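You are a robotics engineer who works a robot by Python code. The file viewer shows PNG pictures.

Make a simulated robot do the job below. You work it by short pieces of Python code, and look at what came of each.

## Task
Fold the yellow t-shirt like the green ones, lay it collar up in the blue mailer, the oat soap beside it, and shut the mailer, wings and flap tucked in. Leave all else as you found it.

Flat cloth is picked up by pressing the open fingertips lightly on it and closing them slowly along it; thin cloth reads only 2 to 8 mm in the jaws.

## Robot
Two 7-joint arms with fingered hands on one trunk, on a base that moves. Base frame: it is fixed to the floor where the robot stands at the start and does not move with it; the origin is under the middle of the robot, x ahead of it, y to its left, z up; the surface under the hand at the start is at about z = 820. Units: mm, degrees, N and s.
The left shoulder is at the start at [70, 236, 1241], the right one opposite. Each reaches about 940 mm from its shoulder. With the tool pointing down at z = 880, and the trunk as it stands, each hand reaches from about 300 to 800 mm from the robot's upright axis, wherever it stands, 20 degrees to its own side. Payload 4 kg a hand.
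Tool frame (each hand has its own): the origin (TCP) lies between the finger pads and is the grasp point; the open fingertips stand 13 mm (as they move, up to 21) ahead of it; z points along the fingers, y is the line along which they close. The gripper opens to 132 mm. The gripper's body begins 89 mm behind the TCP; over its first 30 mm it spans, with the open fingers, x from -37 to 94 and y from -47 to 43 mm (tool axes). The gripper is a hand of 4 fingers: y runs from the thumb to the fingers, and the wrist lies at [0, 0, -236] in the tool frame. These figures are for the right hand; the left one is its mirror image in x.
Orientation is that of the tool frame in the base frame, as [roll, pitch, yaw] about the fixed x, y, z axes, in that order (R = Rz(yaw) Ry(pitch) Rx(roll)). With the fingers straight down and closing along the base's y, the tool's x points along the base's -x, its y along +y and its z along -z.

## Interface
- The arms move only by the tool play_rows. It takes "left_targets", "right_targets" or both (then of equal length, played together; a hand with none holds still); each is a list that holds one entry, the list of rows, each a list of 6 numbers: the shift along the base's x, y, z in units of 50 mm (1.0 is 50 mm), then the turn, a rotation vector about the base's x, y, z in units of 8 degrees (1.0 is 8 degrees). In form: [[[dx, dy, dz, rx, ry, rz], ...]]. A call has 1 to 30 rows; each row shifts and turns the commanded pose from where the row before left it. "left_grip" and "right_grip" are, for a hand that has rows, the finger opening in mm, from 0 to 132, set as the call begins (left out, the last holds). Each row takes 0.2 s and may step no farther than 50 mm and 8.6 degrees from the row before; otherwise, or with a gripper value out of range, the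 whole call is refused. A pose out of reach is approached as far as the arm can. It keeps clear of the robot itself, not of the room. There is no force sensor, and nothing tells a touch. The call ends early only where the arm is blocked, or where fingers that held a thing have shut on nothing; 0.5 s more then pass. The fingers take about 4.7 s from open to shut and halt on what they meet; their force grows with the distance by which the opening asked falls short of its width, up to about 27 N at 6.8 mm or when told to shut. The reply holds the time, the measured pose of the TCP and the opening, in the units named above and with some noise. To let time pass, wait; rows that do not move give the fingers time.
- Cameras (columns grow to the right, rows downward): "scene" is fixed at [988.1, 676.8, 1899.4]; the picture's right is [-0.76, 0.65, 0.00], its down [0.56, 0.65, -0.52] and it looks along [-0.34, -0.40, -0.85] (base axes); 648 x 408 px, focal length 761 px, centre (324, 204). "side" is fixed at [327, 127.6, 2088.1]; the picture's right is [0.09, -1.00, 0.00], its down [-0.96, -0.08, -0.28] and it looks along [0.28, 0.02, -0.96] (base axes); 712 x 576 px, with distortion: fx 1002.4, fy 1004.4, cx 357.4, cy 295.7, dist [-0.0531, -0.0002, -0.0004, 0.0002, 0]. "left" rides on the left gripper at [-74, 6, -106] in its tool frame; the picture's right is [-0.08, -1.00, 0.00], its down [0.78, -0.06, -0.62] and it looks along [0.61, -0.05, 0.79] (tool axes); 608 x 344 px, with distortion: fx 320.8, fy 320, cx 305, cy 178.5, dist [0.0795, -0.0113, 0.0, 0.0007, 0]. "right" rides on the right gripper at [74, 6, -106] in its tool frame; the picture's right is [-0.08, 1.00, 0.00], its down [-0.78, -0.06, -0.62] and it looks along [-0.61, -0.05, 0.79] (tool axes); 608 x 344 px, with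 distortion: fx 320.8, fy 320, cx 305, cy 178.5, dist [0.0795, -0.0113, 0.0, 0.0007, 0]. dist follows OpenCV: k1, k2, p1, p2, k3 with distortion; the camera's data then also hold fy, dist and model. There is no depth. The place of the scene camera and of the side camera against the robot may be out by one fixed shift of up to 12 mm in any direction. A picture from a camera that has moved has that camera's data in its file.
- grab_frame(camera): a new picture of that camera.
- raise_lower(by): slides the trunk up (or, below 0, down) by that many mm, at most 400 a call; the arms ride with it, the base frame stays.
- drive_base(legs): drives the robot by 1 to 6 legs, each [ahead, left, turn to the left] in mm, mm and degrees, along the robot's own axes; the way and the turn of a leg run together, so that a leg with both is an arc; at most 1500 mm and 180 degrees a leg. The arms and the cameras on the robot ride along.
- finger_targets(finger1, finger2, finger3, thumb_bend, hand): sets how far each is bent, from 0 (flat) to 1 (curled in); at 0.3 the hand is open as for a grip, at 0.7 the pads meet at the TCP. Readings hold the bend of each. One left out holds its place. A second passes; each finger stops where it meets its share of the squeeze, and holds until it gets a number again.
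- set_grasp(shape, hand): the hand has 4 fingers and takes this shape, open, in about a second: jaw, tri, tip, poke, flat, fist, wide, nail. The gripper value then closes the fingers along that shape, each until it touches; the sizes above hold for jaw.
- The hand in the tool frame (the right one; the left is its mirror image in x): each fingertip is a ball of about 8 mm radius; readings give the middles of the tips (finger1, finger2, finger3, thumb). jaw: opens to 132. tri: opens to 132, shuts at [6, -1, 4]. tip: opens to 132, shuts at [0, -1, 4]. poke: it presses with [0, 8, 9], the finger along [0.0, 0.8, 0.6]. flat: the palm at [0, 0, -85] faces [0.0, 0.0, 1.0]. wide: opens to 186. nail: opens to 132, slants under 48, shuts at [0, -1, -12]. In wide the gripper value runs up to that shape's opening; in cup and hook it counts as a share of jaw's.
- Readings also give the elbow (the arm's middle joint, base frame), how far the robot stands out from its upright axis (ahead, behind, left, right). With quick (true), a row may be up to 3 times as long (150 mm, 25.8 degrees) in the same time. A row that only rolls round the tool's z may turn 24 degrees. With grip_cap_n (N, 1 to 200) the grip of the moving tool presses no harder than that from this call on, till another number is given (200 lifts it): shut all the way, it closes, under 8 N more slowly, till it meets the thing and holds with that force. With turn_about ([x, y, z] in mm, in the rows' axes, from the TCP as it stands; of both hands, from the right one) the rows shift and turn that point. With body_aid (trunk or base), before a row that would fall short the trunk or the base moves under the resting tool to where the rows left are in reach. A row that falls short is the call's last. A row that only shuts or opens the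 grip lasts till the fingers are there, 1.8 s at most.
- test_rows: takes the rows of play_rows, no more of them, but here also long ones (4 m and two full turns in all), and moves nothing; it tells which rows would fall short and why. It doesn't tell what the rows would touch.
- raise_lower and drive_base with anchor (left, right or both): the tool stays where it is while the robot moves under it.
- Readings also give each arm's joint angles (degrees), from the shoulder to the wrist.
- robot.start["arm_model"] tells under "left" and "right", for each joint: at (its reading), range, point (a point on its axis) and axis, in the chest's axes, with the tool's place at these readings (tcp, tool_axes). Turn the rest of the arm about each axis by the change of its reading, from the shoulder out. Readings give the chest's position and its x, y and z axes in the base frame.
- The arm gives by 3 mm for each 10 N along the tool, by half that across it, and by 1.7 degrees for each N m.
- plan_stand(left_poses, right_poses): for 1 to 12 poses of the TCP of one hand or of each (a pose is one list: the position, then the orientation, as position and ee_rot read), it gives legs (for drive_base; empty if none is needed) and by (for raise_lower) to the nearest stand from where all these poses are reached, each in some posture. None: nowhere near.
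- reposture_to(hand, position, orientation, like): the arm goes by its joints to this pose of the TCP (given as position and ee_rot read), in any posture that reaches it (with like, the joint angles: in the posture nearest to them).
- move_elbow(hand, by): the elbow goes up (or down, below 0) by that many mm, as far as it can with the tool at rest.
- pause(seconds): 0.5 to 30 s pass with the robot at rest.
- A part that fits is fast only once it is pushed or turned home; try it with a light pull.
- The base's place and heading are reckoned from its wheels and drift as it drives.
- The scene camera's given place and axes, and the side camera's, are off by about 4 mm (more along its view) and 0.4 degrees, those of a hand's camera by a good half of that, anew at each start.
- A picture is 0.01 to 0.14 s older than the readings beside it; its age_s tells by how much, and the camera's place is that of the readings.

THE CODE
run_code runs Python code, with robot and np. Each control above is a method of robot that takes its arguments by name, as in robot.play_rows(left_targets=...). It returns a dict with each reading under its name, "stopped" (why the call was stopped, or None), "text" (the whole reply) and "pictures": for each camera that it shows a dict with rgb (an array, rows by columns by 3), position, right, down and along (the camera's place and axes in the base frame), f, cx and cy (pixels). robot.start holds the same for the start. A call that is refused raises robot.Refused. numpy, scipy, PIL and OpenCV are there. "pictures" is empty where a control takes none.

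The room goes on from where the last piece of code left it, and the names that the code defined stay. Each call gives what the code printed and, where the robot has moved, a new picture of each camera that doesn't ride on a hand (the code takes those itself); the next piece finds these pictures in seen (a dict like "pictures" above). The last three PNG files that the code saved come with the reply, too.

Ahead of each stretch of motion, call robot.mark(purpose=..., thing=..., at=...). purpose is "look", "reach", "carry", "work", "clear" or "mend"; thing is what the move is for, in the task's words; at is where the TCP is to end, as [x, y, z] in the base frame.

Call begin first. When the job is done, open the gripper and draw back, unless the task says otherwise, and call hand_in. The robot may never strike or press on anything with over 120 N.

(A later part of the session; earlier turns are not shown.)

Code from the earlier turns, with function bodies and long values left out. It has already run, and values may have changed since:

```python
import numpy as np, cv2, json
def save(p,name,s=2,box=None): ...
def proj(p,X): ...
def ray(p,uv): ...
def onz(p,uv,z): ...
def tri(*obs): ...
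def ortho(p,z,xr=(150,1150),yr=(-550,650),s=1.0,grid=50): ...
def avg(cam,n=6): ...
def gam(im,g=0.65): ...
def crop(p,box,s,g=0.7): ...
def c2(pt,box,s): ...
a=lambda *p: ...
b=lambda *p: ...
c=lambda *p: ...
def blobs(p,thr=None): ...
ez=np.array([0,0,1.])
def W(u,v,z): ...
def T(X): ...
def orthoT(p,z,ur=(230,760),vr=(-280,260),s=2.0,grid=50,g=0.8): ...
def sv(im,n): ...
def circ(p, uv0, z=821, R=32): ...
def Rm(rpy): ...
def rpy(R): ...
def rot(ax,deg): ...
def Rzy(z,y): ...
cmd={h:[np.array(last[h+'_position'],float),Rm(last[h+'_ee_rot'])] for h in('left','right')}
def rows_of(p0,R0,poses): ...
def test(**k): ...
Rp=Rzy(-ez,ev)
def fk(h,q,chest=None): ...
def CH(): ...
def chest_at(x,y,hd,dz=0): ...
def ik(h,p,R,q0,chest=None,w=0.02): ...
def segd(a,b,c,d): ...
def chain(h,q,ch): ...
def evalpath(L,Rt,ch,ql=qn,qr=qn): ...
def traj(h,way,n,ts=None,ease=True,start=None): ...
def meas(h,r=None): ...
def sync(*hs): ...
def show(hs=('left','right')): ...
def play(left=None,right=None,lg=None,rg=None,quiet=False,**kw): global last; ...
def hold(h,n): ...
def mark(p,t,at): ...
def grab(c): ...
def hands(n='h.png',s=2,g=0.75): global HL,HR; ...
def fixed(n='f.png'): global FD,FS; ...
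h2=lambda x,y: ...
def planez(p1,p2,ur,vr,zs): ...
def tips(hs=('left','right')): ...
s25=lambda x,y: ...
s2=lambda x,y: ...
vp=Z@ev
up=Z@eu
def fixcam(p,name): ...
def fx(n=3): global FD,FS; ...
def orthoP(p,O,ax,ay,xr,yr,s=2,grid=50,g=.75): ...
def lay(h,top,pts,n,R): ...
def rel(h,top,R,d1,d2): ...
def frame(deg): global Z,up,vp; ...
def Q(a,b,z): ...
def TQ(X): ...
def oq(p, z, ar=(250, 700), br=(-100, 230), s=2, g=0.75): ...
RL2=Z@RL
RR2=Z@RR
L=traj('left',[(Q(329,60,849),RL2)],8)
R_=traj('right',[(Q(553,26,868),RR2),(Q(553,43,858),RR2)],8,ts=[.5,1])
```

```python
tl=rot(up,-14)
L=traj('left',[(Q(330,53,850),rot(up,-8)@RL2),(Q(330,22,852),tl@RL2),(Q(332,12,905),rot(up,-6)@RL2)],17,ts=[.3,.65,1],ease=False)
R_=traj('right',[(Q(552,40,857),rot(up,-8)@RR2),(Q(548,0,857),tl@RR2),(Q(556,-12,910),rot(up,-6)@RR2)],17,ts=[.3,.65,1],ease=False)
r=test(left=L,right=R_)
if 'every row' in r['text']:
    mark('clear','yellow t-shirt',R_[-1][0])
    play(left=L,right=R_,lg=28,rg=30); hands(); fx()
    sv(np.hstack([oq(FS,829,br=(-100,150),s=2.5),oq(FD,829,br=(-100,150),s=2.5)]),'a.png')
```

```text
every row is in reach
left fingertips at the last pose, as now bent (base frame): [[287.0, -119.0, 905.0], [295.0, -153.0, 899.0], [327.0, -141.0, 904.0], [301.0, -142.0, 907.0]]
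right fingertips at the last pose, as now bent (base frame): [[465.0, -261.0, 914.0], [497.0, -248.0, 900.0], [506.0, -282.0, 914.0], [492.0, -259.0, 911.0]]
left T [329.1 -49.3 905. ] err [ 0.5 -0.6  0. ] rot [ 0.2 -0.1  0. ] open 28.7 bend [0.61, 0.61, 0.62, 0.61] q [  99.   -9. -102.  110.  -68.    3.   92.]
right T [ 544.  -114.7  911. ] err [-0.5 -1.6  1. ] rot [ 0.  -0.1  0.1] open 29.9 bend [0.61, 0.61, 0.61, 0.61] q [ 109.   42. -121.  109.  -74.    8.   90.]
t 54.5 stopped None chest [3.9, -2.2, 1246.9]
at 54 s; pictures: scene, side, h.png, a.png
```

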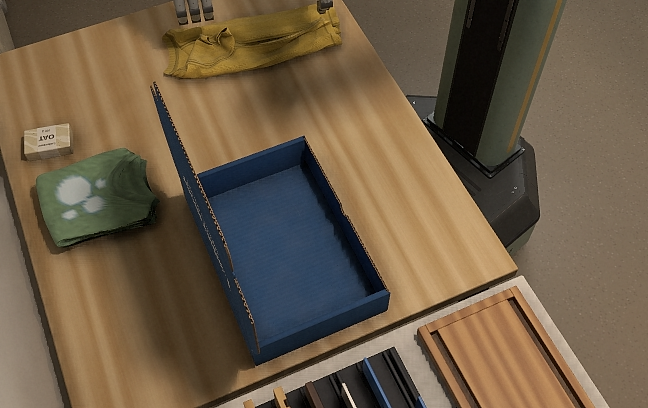

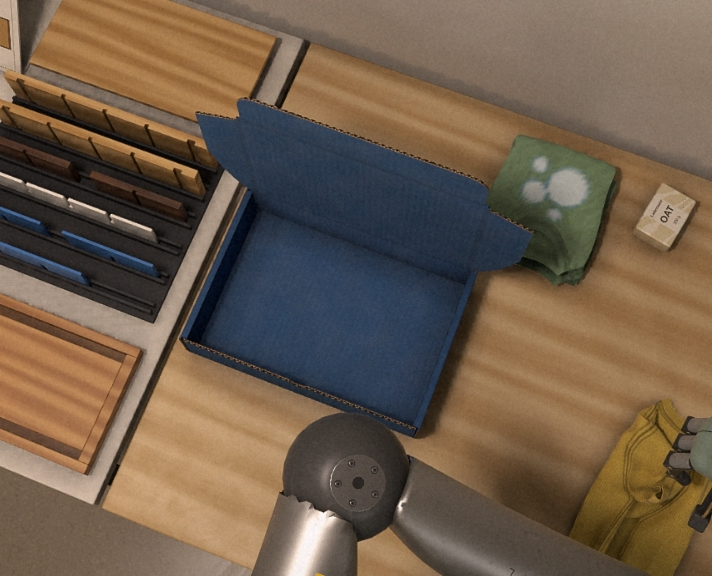

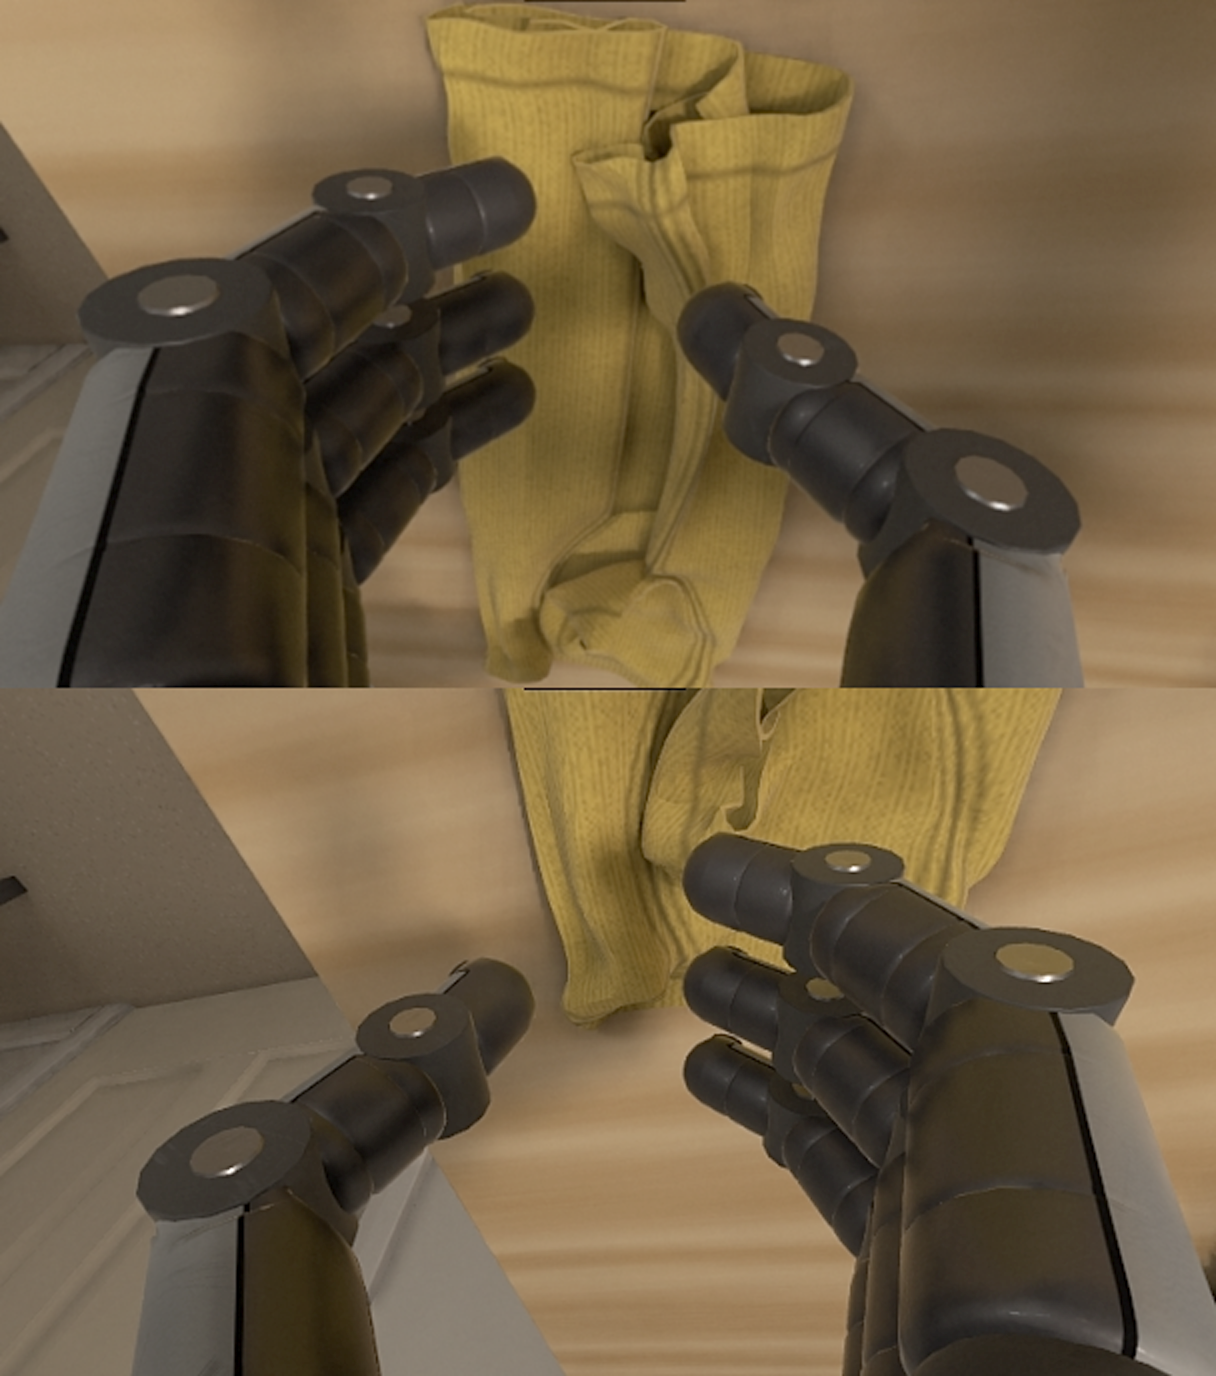

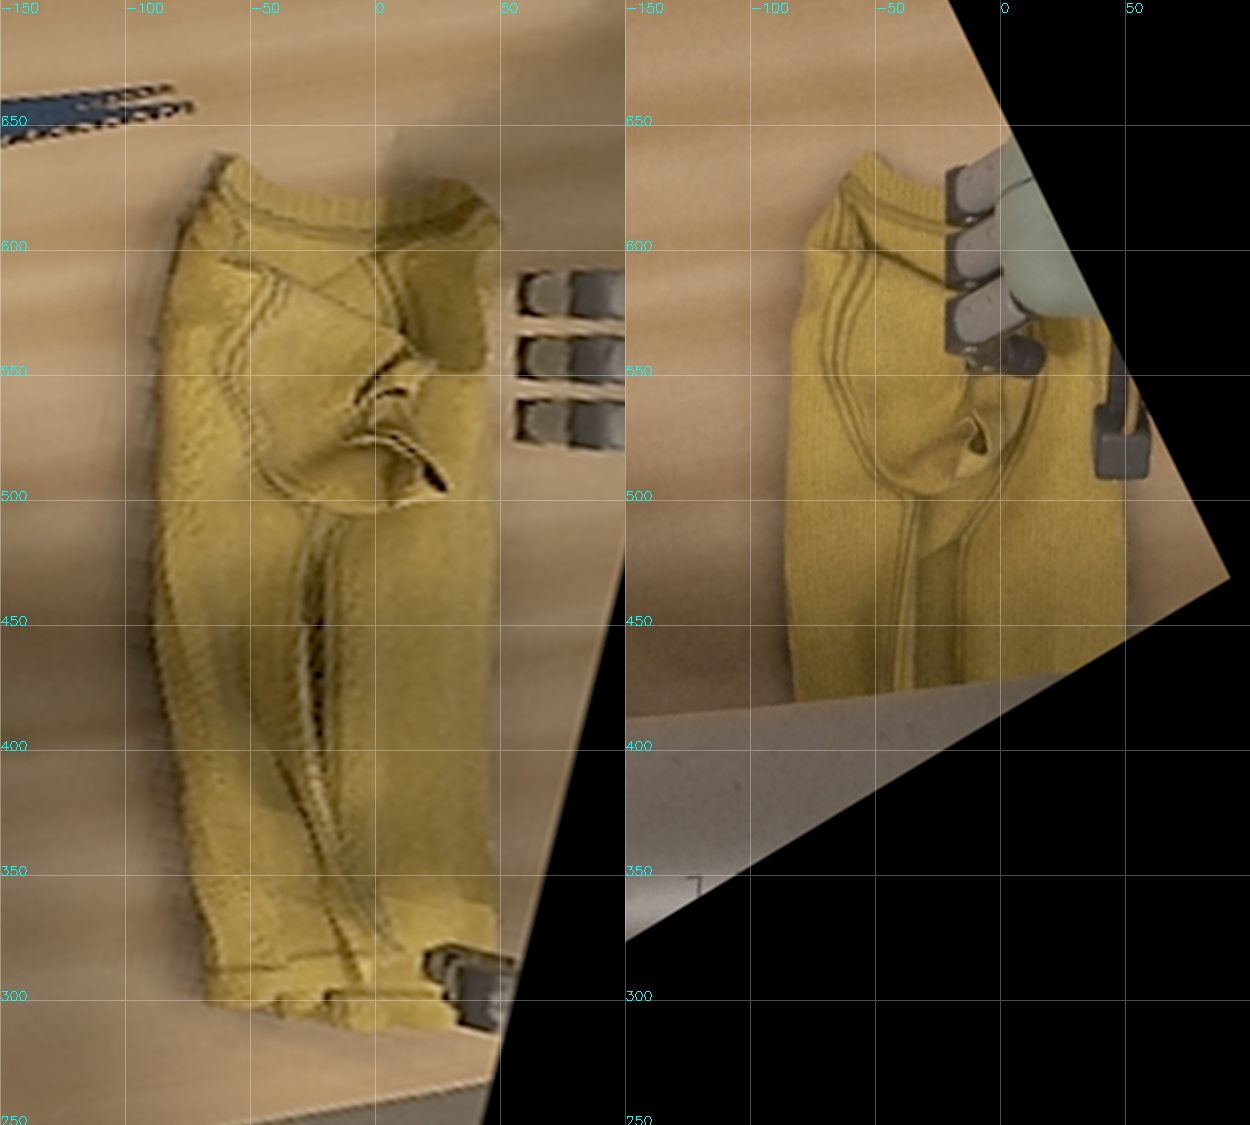

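```python
Rq=Rzy(-ez,-up)   # fingers toward the robot, thumb away
Lw=[(Q(345,110,930),rot(ez,-35)@RL2),(Q(380,260,950),Rq)]
L=traj('left',Lw,20); R_=traj('right',[(Q(480,-25,915),rot(ez,25)@RR2),(Q(319,14,868),Rq)],20,ts=[.5,1])
print([round(np.linalg.norm(x[0]-y[0])) for x,y in zip(L,R_)])
print('approach'); r=test(left=L+[L[-1]]*5,right=R_+[(Q(319,14,835),Rq),(Q(400,14,925),Rq),(Q(480,14,940),Rq),(Q(590,14,868),rot(vp,25)@Rq),(Q(640,14,880),rot(vp,25)@Rq)])
print((rot(vp,25)@Rq)[:,2]@up)
print('left pinch'); r=test(left=[Lw[-1],(Q(480,14,900),Rq),(Q(480,14,835),Rq),(Q(470,60,1080),Rq),(W(575,490,1020),Rp),(W(575,335,850),Rp)],right=[(W(600,-250,1000),Rp)]*6)
Rs=rot(ez,-11)@Rp
for t in (0,15,25):
    print('soap',t); r=test(right=[(np.array([760,-210,930.]),rot(Rs[:,1],-t)@Rs),(np.array([838,-227,840.]),rot(Rs[:,1],-t)@Rs)])
```

```text
[224, 221, 219, 216, 212, 209, 207, 205, 206, 208, 211, 215, 219, 224, 230, 238, 246, 254, 261, 266]
approach
every row is in reach
left fingertips at the last pose, as now bent (base frame): [[447.0, 93.0, 945.0], [437.0, 73.0, 945.0], [427.0, 52.0, 945.0], [478.0, 52.0, 947.0]]
right fingertips at the last pose, as now bent (base frame): [[547.0, -285.0, 886.0], [558.0, -264.0, 886.0], [568.0, -243.0, 886.0], [597.0, -284.0, 866.0]]
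-0.4226182617406995
left pinch
every row is in reach
left fingertips at the last pose, as now bent (base frame): [[674.0, 178.0, 845.0], [652.0, 184.0, 845.0], [629.0, 190.0, 845.0], [639.0, 140.0, 847.0]]
right fingertips at the last pose, as now bent (base frame): [[491.0, -379.0, 996.0], [513.0, -385.0, 996.0], [536.0, -391.0, 996.0], [500.0, -431.0, 997.0]]
soap 0
right hand would fall short: row 1, 2 (row 1: joint 3 at its end (1 is at the shoulder); short by 33.0 mm and 1.0 degrees; no clear posture reaches the last pose from here; it does with the base 200.0 mm ahead and 0.0 to the left; with body_aid the robot looks for a place from which the rows are in reach)
right fingertips at the last pose, as now bent (base frame): [[827.0, -197.0, 836.0], [848.0, -208.0, 836.0], [868.0, -218.0, 836.0], [826.0, -251.0, 837.0]]
soap 15
right hand would fall short: row 2 (row 2: joint 3 at its end (1 is at the shoulder); short by 72.0 mm and 0.0 degrees; no clear posture reaches the last pose from here; it does with the base 100.0 mm ahead and 0.0 to the left; it does with the tool turned by [9.0, -28.0, 5.0] degrees about the base axes; with body_aid the robot looks for a place from which the rows are in reach)
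right fingertips at the last pose, as now bent (base frame): [[829.0, -198.0, 830.0], [849.0, -208.0, 836.0], [869.0, -219.0, 842.0], [827.0, -251.0, 837.0]]
soap 25
right hand would fall short: row 2 (row 2: joint 3 at its end (1 is at the shoulder); short by 26.0 mm and 0.0 degrees; another posture of the arm reaches the last pose; with body_aid the robot looks for a place from which the rows are in reach)
right fingertips at the last pose, as now bent (base frame): [[831.0, -199.0, 826.0], [850.0, -209.0, 836.0], [868.0, -218.0, 846.0], [827.0, -251.0, 837.0]]
at 54 s; pictures: scene, side
```

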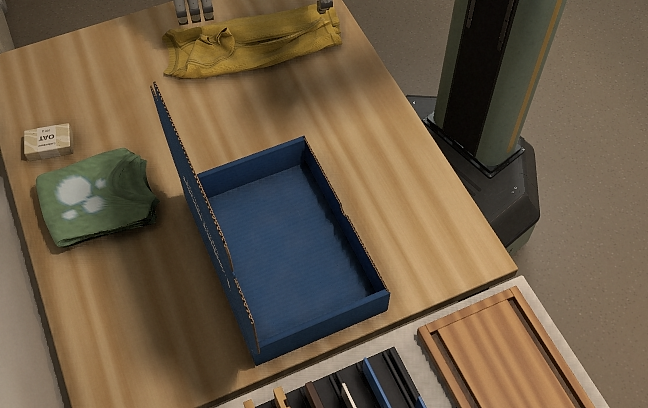

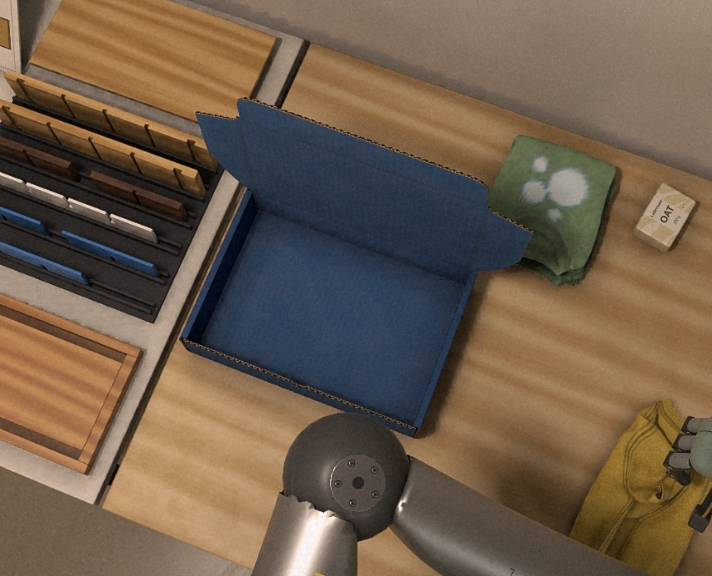

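```python
Rqr=rot(vp,0.9)@Rq
print('thumb lower?',(Rqr@np.array([0,-25,4]))[2],(Rqr@np.array([0,25,5]))[2])
R_=traj('right',[(Q(480,-25,915),rot(ez,25)@RR2),(Q(319,15,872),Rq)],20,ts=[.5,1])
mark('reach','yellow t-shirt',Q(319,15,835))
play(left=L,right=R_,lg=50,rg=36); tips(); hands(); fx()
sv(np.hstack([oq(FS,829,br=(-100,150),s=2.5),oq(HR,829,br=(-100,150),s=2.5)]),'a.png')
```

```text
thumb lower? -4.3921894627221585 -4.606700229612786
Traceback (most recent call last):
  File "code30", line 6, in <module>
    play(left=L,right=R_,lg=50,rg=36); tips(); hands(); fx()
    ~~~~^^^^^^^^^^^^^^^^^^^^^^^^^^^^^
  File "code8", line 33, in play
    last=robot.play_rows(**a,**kw); LOG.append(last)
Refused: row 11 steps farther than a row can; nothing moved
at 54 s; pictures: scene, side
```

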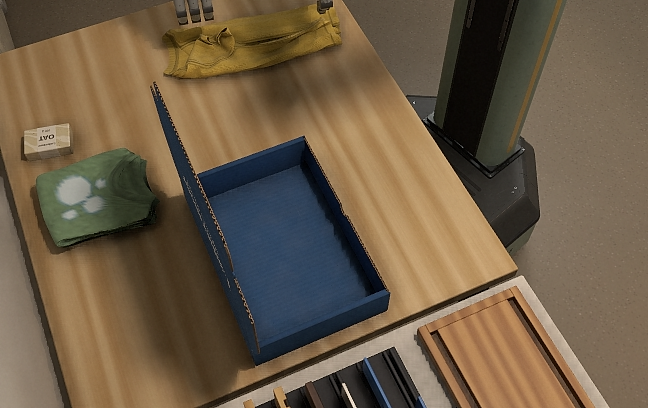

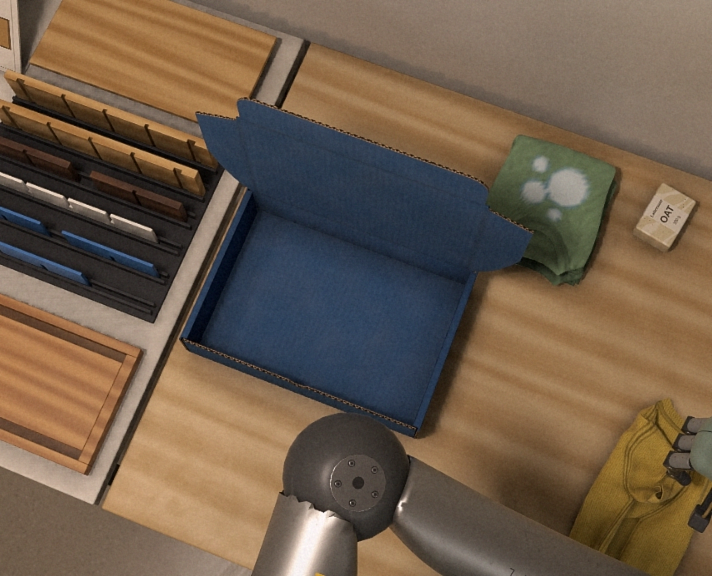

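```python
def steps(h,tr):
    r=np.array(rows_of(*cmd[h],tr)); return round(np.linalg.norm(r[:,:3],axis=1).max()*50,1),round(np.linalg.norm(r[:,3:],axis=1).max()*8,1)
R_=traj('right',[(Q(470,-25,915),rot(ez,45)@RR2),(Q(319,15,872),Rq)],20,ts=[.5,1])
print(steps('left',L),steps('right',R_),min(round(np.linalg.norm(x[0]-y[0])) for x,y in zip(L,R_)))
mark('reach','yellow t-shirt',Q(319,15,835))
play(left=L,right=R_,lg=50,rg=36); tips(); hands(); fx()
sv(np.hstack([oq(FS,829,br=(-100,150),s=2.5),oq(HR,829,br=(-100,150),s=2.5)]),'a.png')
```

```text
(np.float64(17.5), np.float64(6.2)) (np.float64(19.9), np.float64(6.2)) 199
left T [422.  186.3 949.9] err [ 1.  -0.1 -0.1] rot [ 0.1  0.  -0.2] open 49.3 bend [0.55, 0.55, 0.55, 0.55] q [ 116.   18. -119.  113.  -62.   15.  -24.]
right T [316.  -45.1 873.4] err [-0.4 -1.7  1.4] rot [0.1 0.3 0. ] open 35.4 bend [0.59, 0.59, 0.59, 0.59] q [ 103.   27. -120.  143.  -66.  -11.   48.]
t 59.1 stopped None chest [4.4, -0.5, 1247.4]
left [[-23.0, 33.3, 4.5], [0.0, 32.8, 5.3], [22.1, 32.7, 4.8], [0.6, -33.9, 3.0]]
right [[23.3, 26.0, 5.0], [-0.8, 25.5, 5.4], [-23.5, 26.8, 5.5], [0.3, -28.5, 3.9]]
at 59 s; pictures: scene, side, h.png, a.png
```

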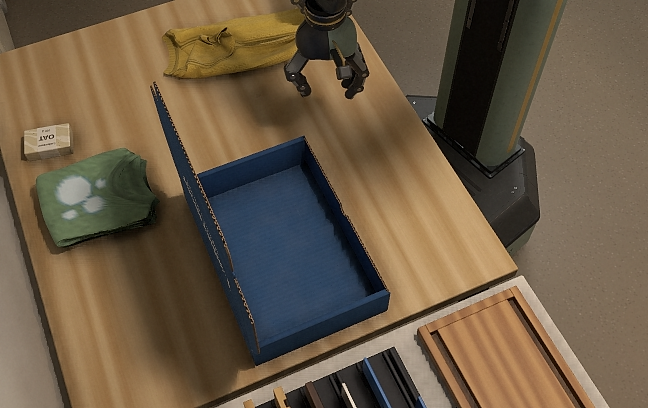

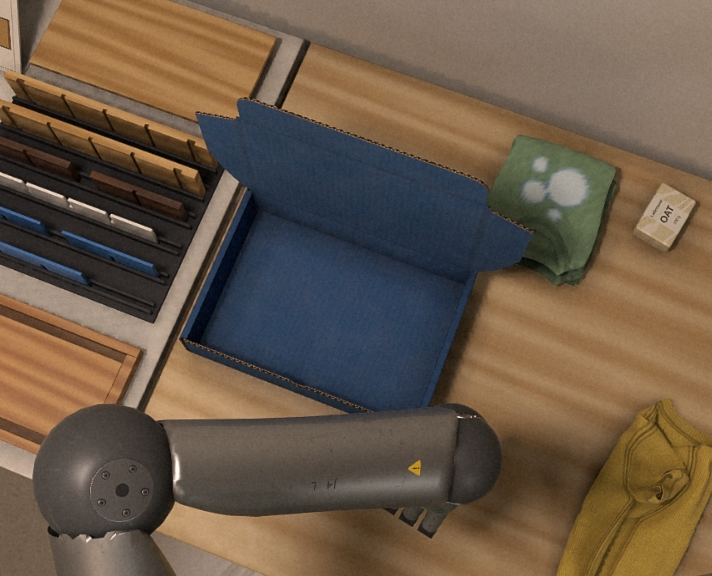

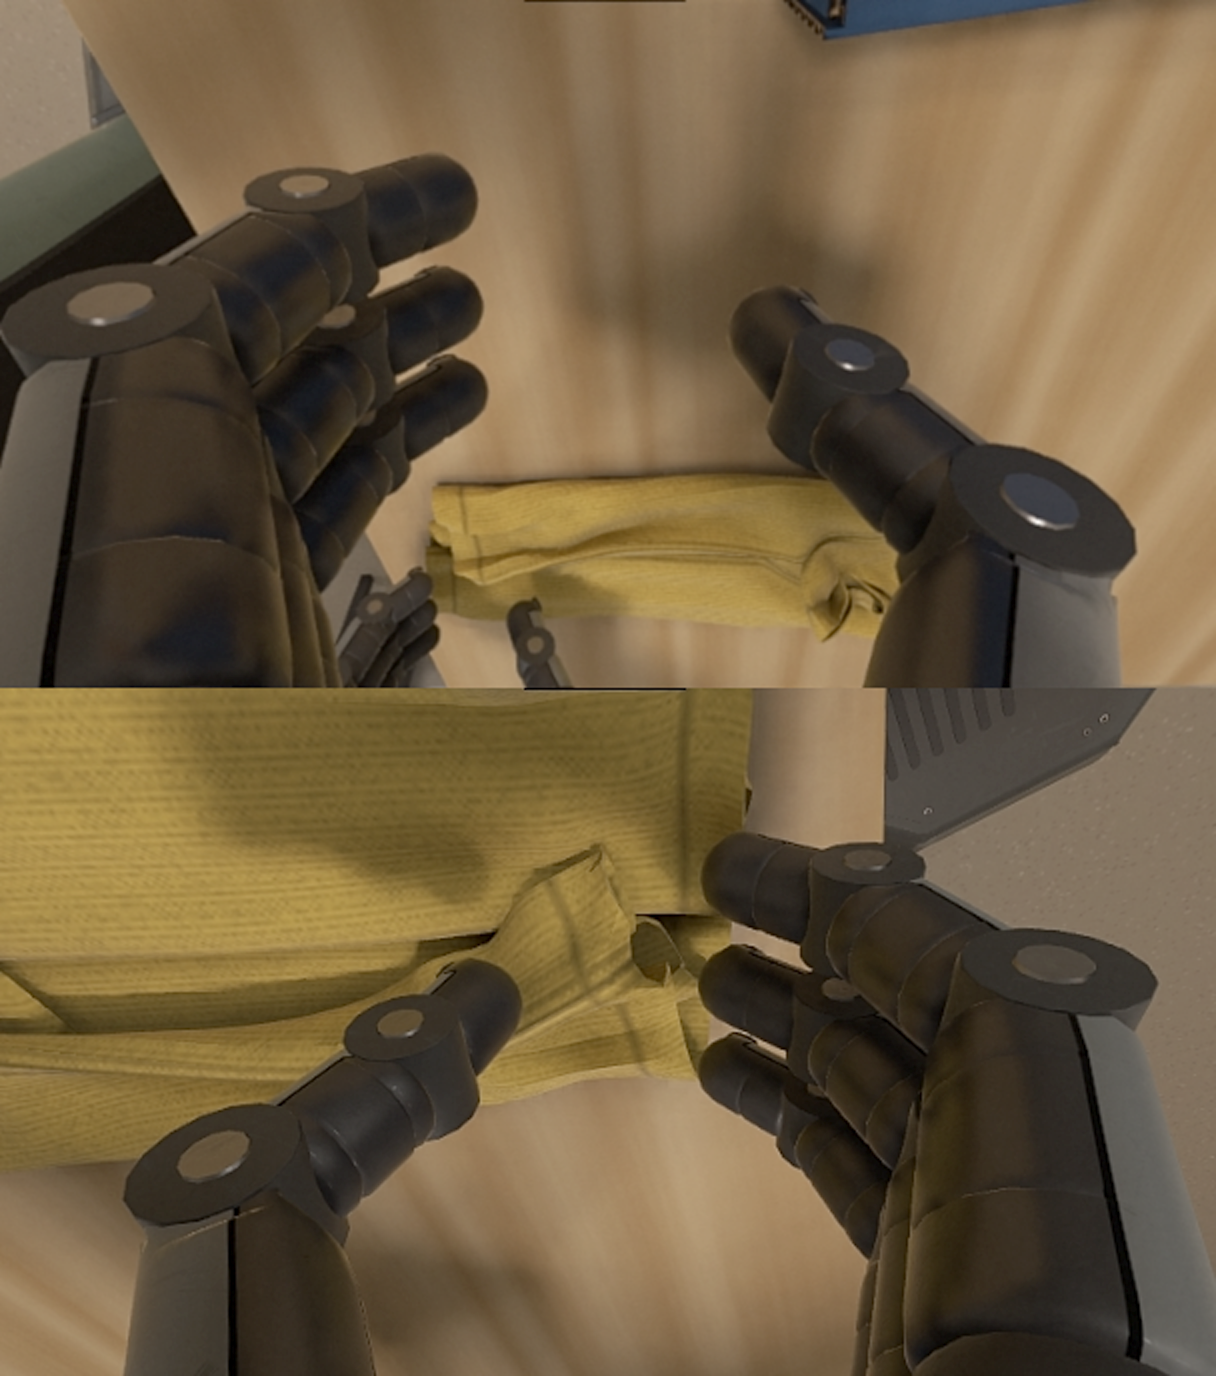

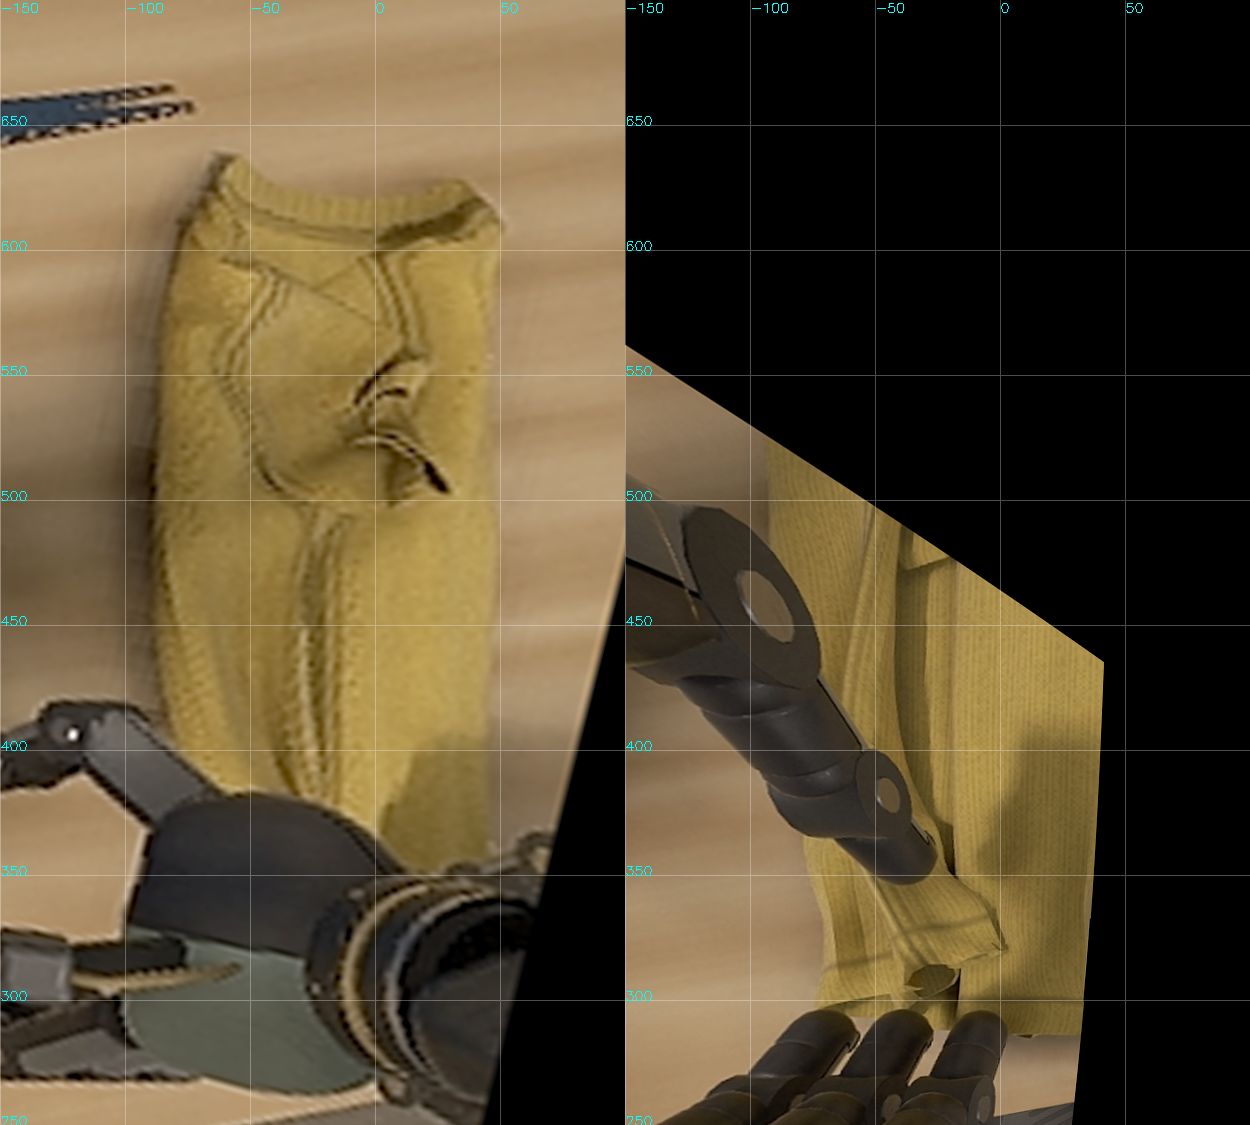

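```python
play(right=traj('right',[(Q(317,14,833.5),Rq)],6))
play(right=traj('right',[(Q(322,14,833),Rq)],4,ease=False)+[(Q(322,14,833),Rq)]*4,rg=0); tips(['right']); hands()
```

```text
right T [313.7 -45.1 838.3] err [-0.6 -1.1  4.8] rot [ 0.1  0.4 -0. ] open 36.5 bend [0.6, 0.6, 0.59, 0.59] q [  98.   25. -123.  140.  -64.  -17.   45.]
t 60.8 stopped None chest [3.2, -0.1, 1247.8]
right T [317.  -45.4 838.7] err [-2.2 -0.5  5.7] rot [ 0.2  0.4 -0.1] open 7.0 bend [0.7, 0.71, 0.72, 0.64] q [  98.   26. -123.  139.  -64.  -17.   44.]
t 62.9 stopped None chest [2.9, 0.4, 1247.6]
right [[22.6, 8.9, 4.8], [-0.3, 6.2, 5.8], [-22.6, 0.8, 5.5], [-0.3, -18.3, 2.4]]
at 64 s; pictures: scene, side, h.png
```

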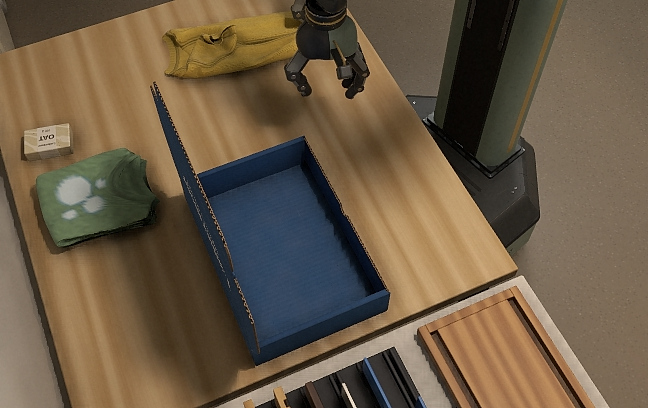

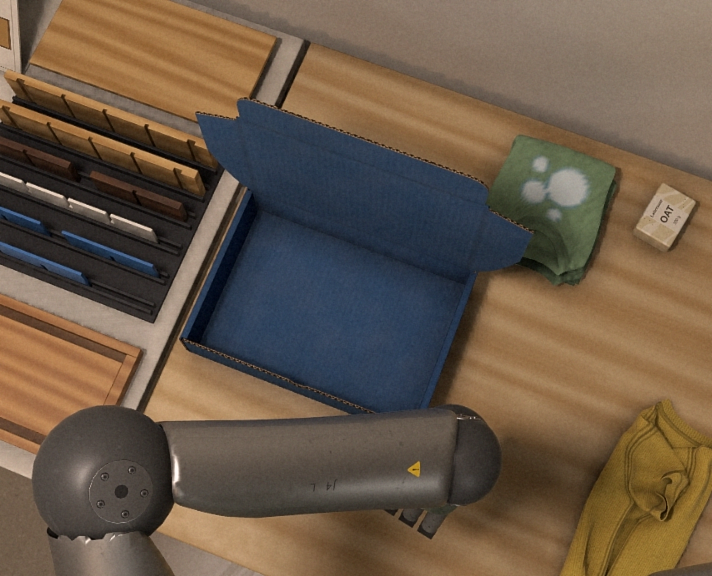

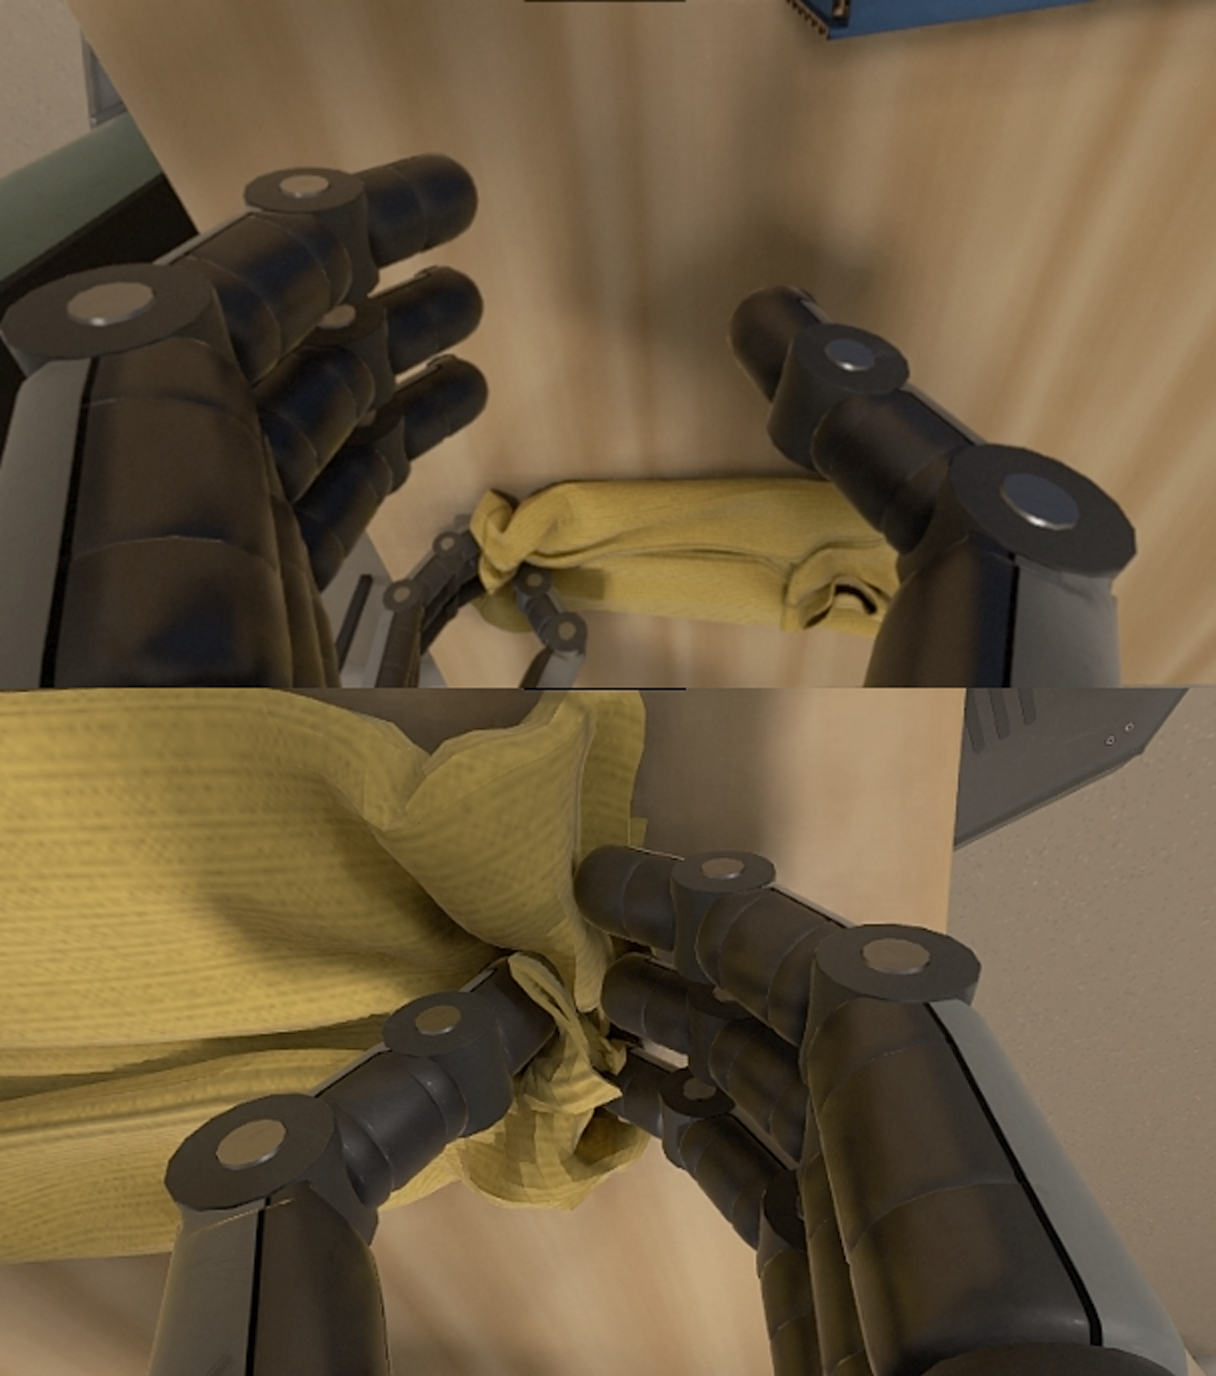

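```python
mark('work','yellow t-shirt',Q(590,16,866))
R_=traj('right',[(Q(335,14,868),Rq),(Q(385,15,915),Rq),(Q(455,16,938),rot(vp,5)@Rq),(Q(520,17,925),rot(vp,14)@Rq)],16)
play(right=R_); tips(['right']); hands(); fx()
sv(crop(FS,(130,0,410,170),5),'b.png')
```

```text
right T [514.3 -79.3 926.2] err [-0.1 -1.3  1.2] rot [ 0.1 -0.2  0.2] open 2.6 bend [0.76, 0.69, 0.77, 0.67] q [ 111.   41. -122.  105.  -69.   25.   -2.]
t 67.7 stopped None chest [5.0, -1.1, 1241.1]
right [[23.9, -5.1, 1.6], [-0.1, 8.7, 5.8], [-23.2, -9.0, 0.9], [0.6, -10.1, 0.1]]
at 69 s; pictures: scene, side, h.png, b.png
```

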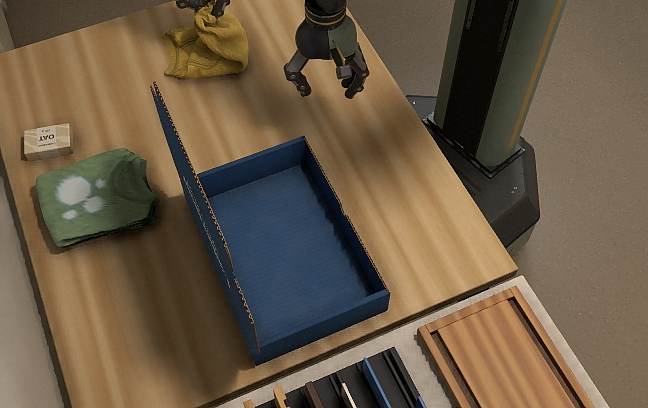

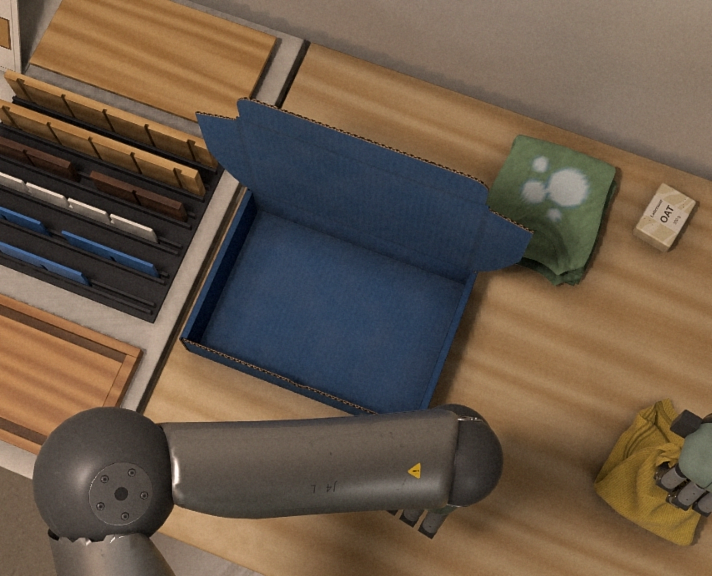

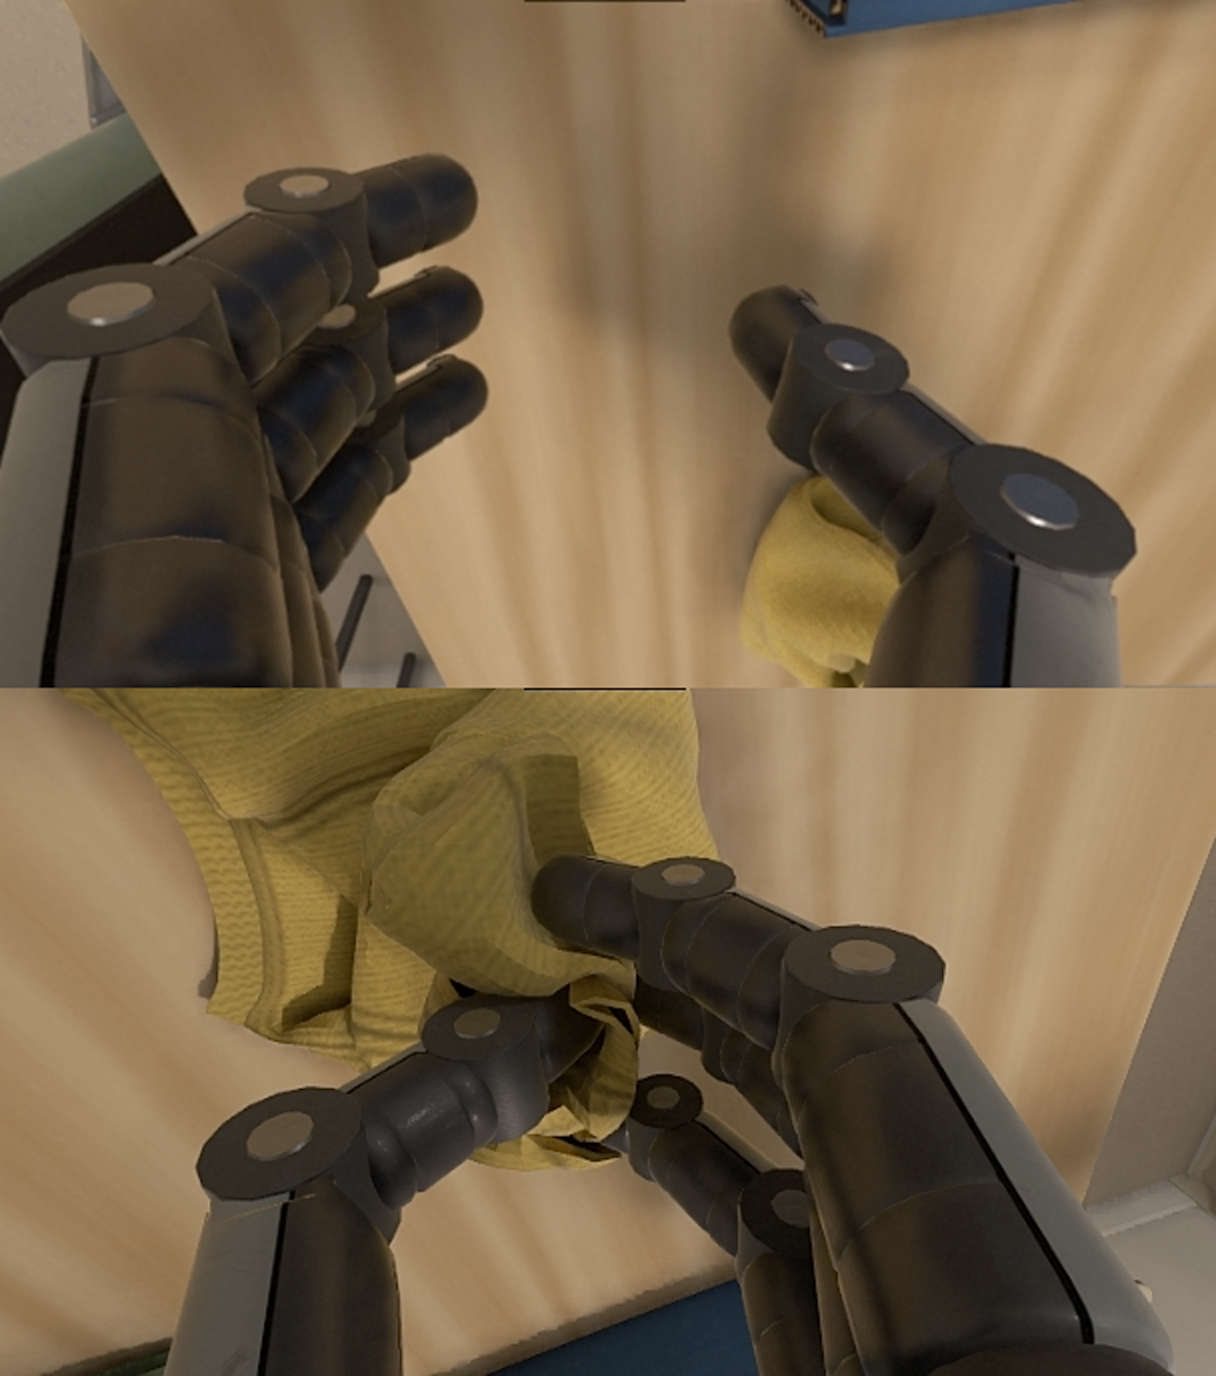

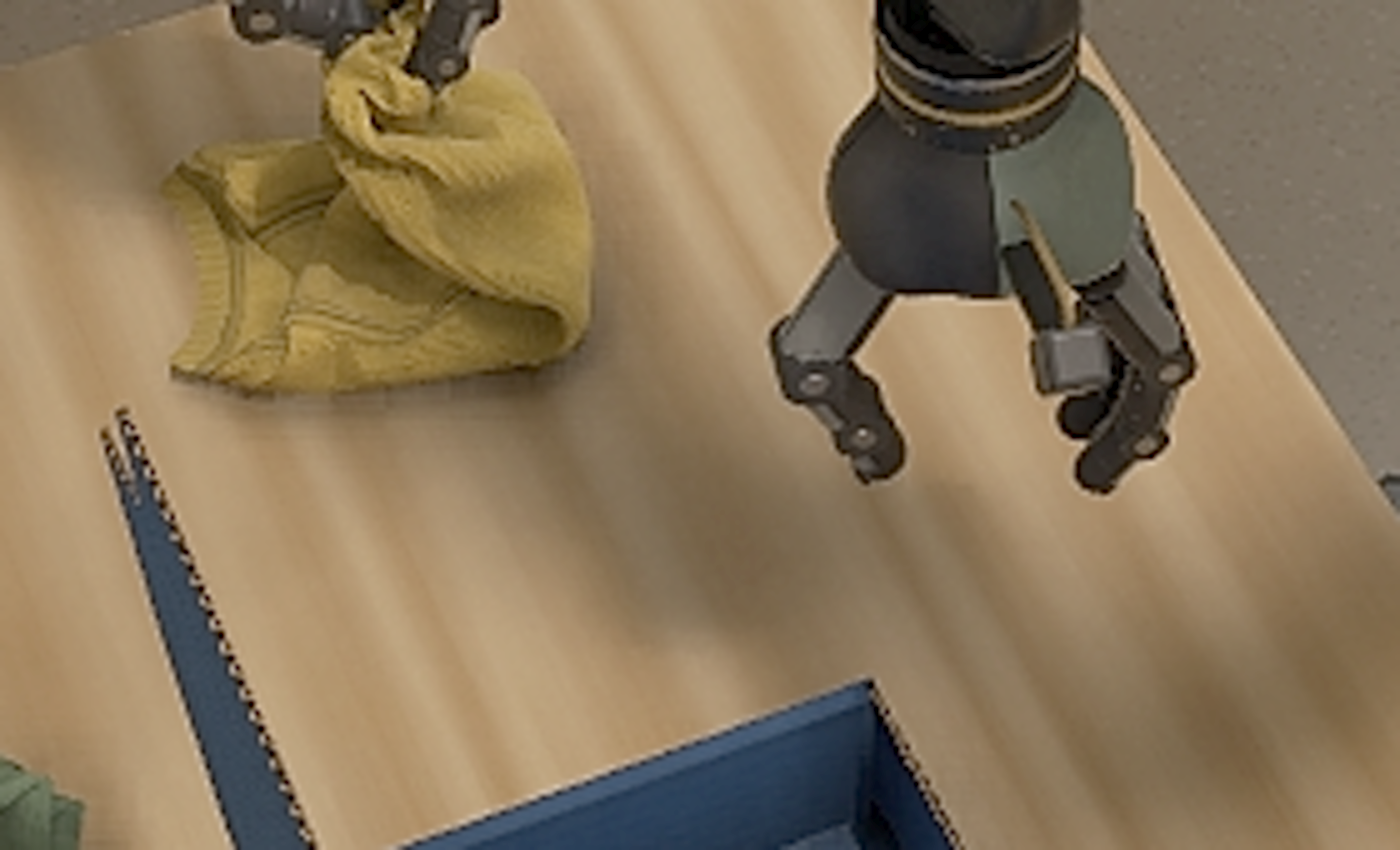

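```python
R_=traj('right',[(Q(558,17,902),rot(vp,23)@Rq),(Q(580,17,870),rot(vp,30)@Rq)],8)
play(right=R_); hands(); fx()
sv(crop(FS,(130,0,410,170),5),'b.png')
sv(np.hstack([oq(FS,835,(400,700),br=(-100,150),s=2.5),oq(FD,835,(400,700),br=(-100,150),s=2.5)]),'a.png')
```

```text
right T [573.8 -90.5 870.9] err [ 0.4 -1.5  0.9] rot [ 0.1 -0.2 -0. ] open 2.0 bend [0.76, 0.68, 0.77, 0.67] q [ 100.   26. -132.   67.  -72.   50.  -28.]
t 70.8 stopped None chest [5.4, -0.9, 1241.1]
at 71 s; pictures: scene, side, h.png, b.png, a.png
```

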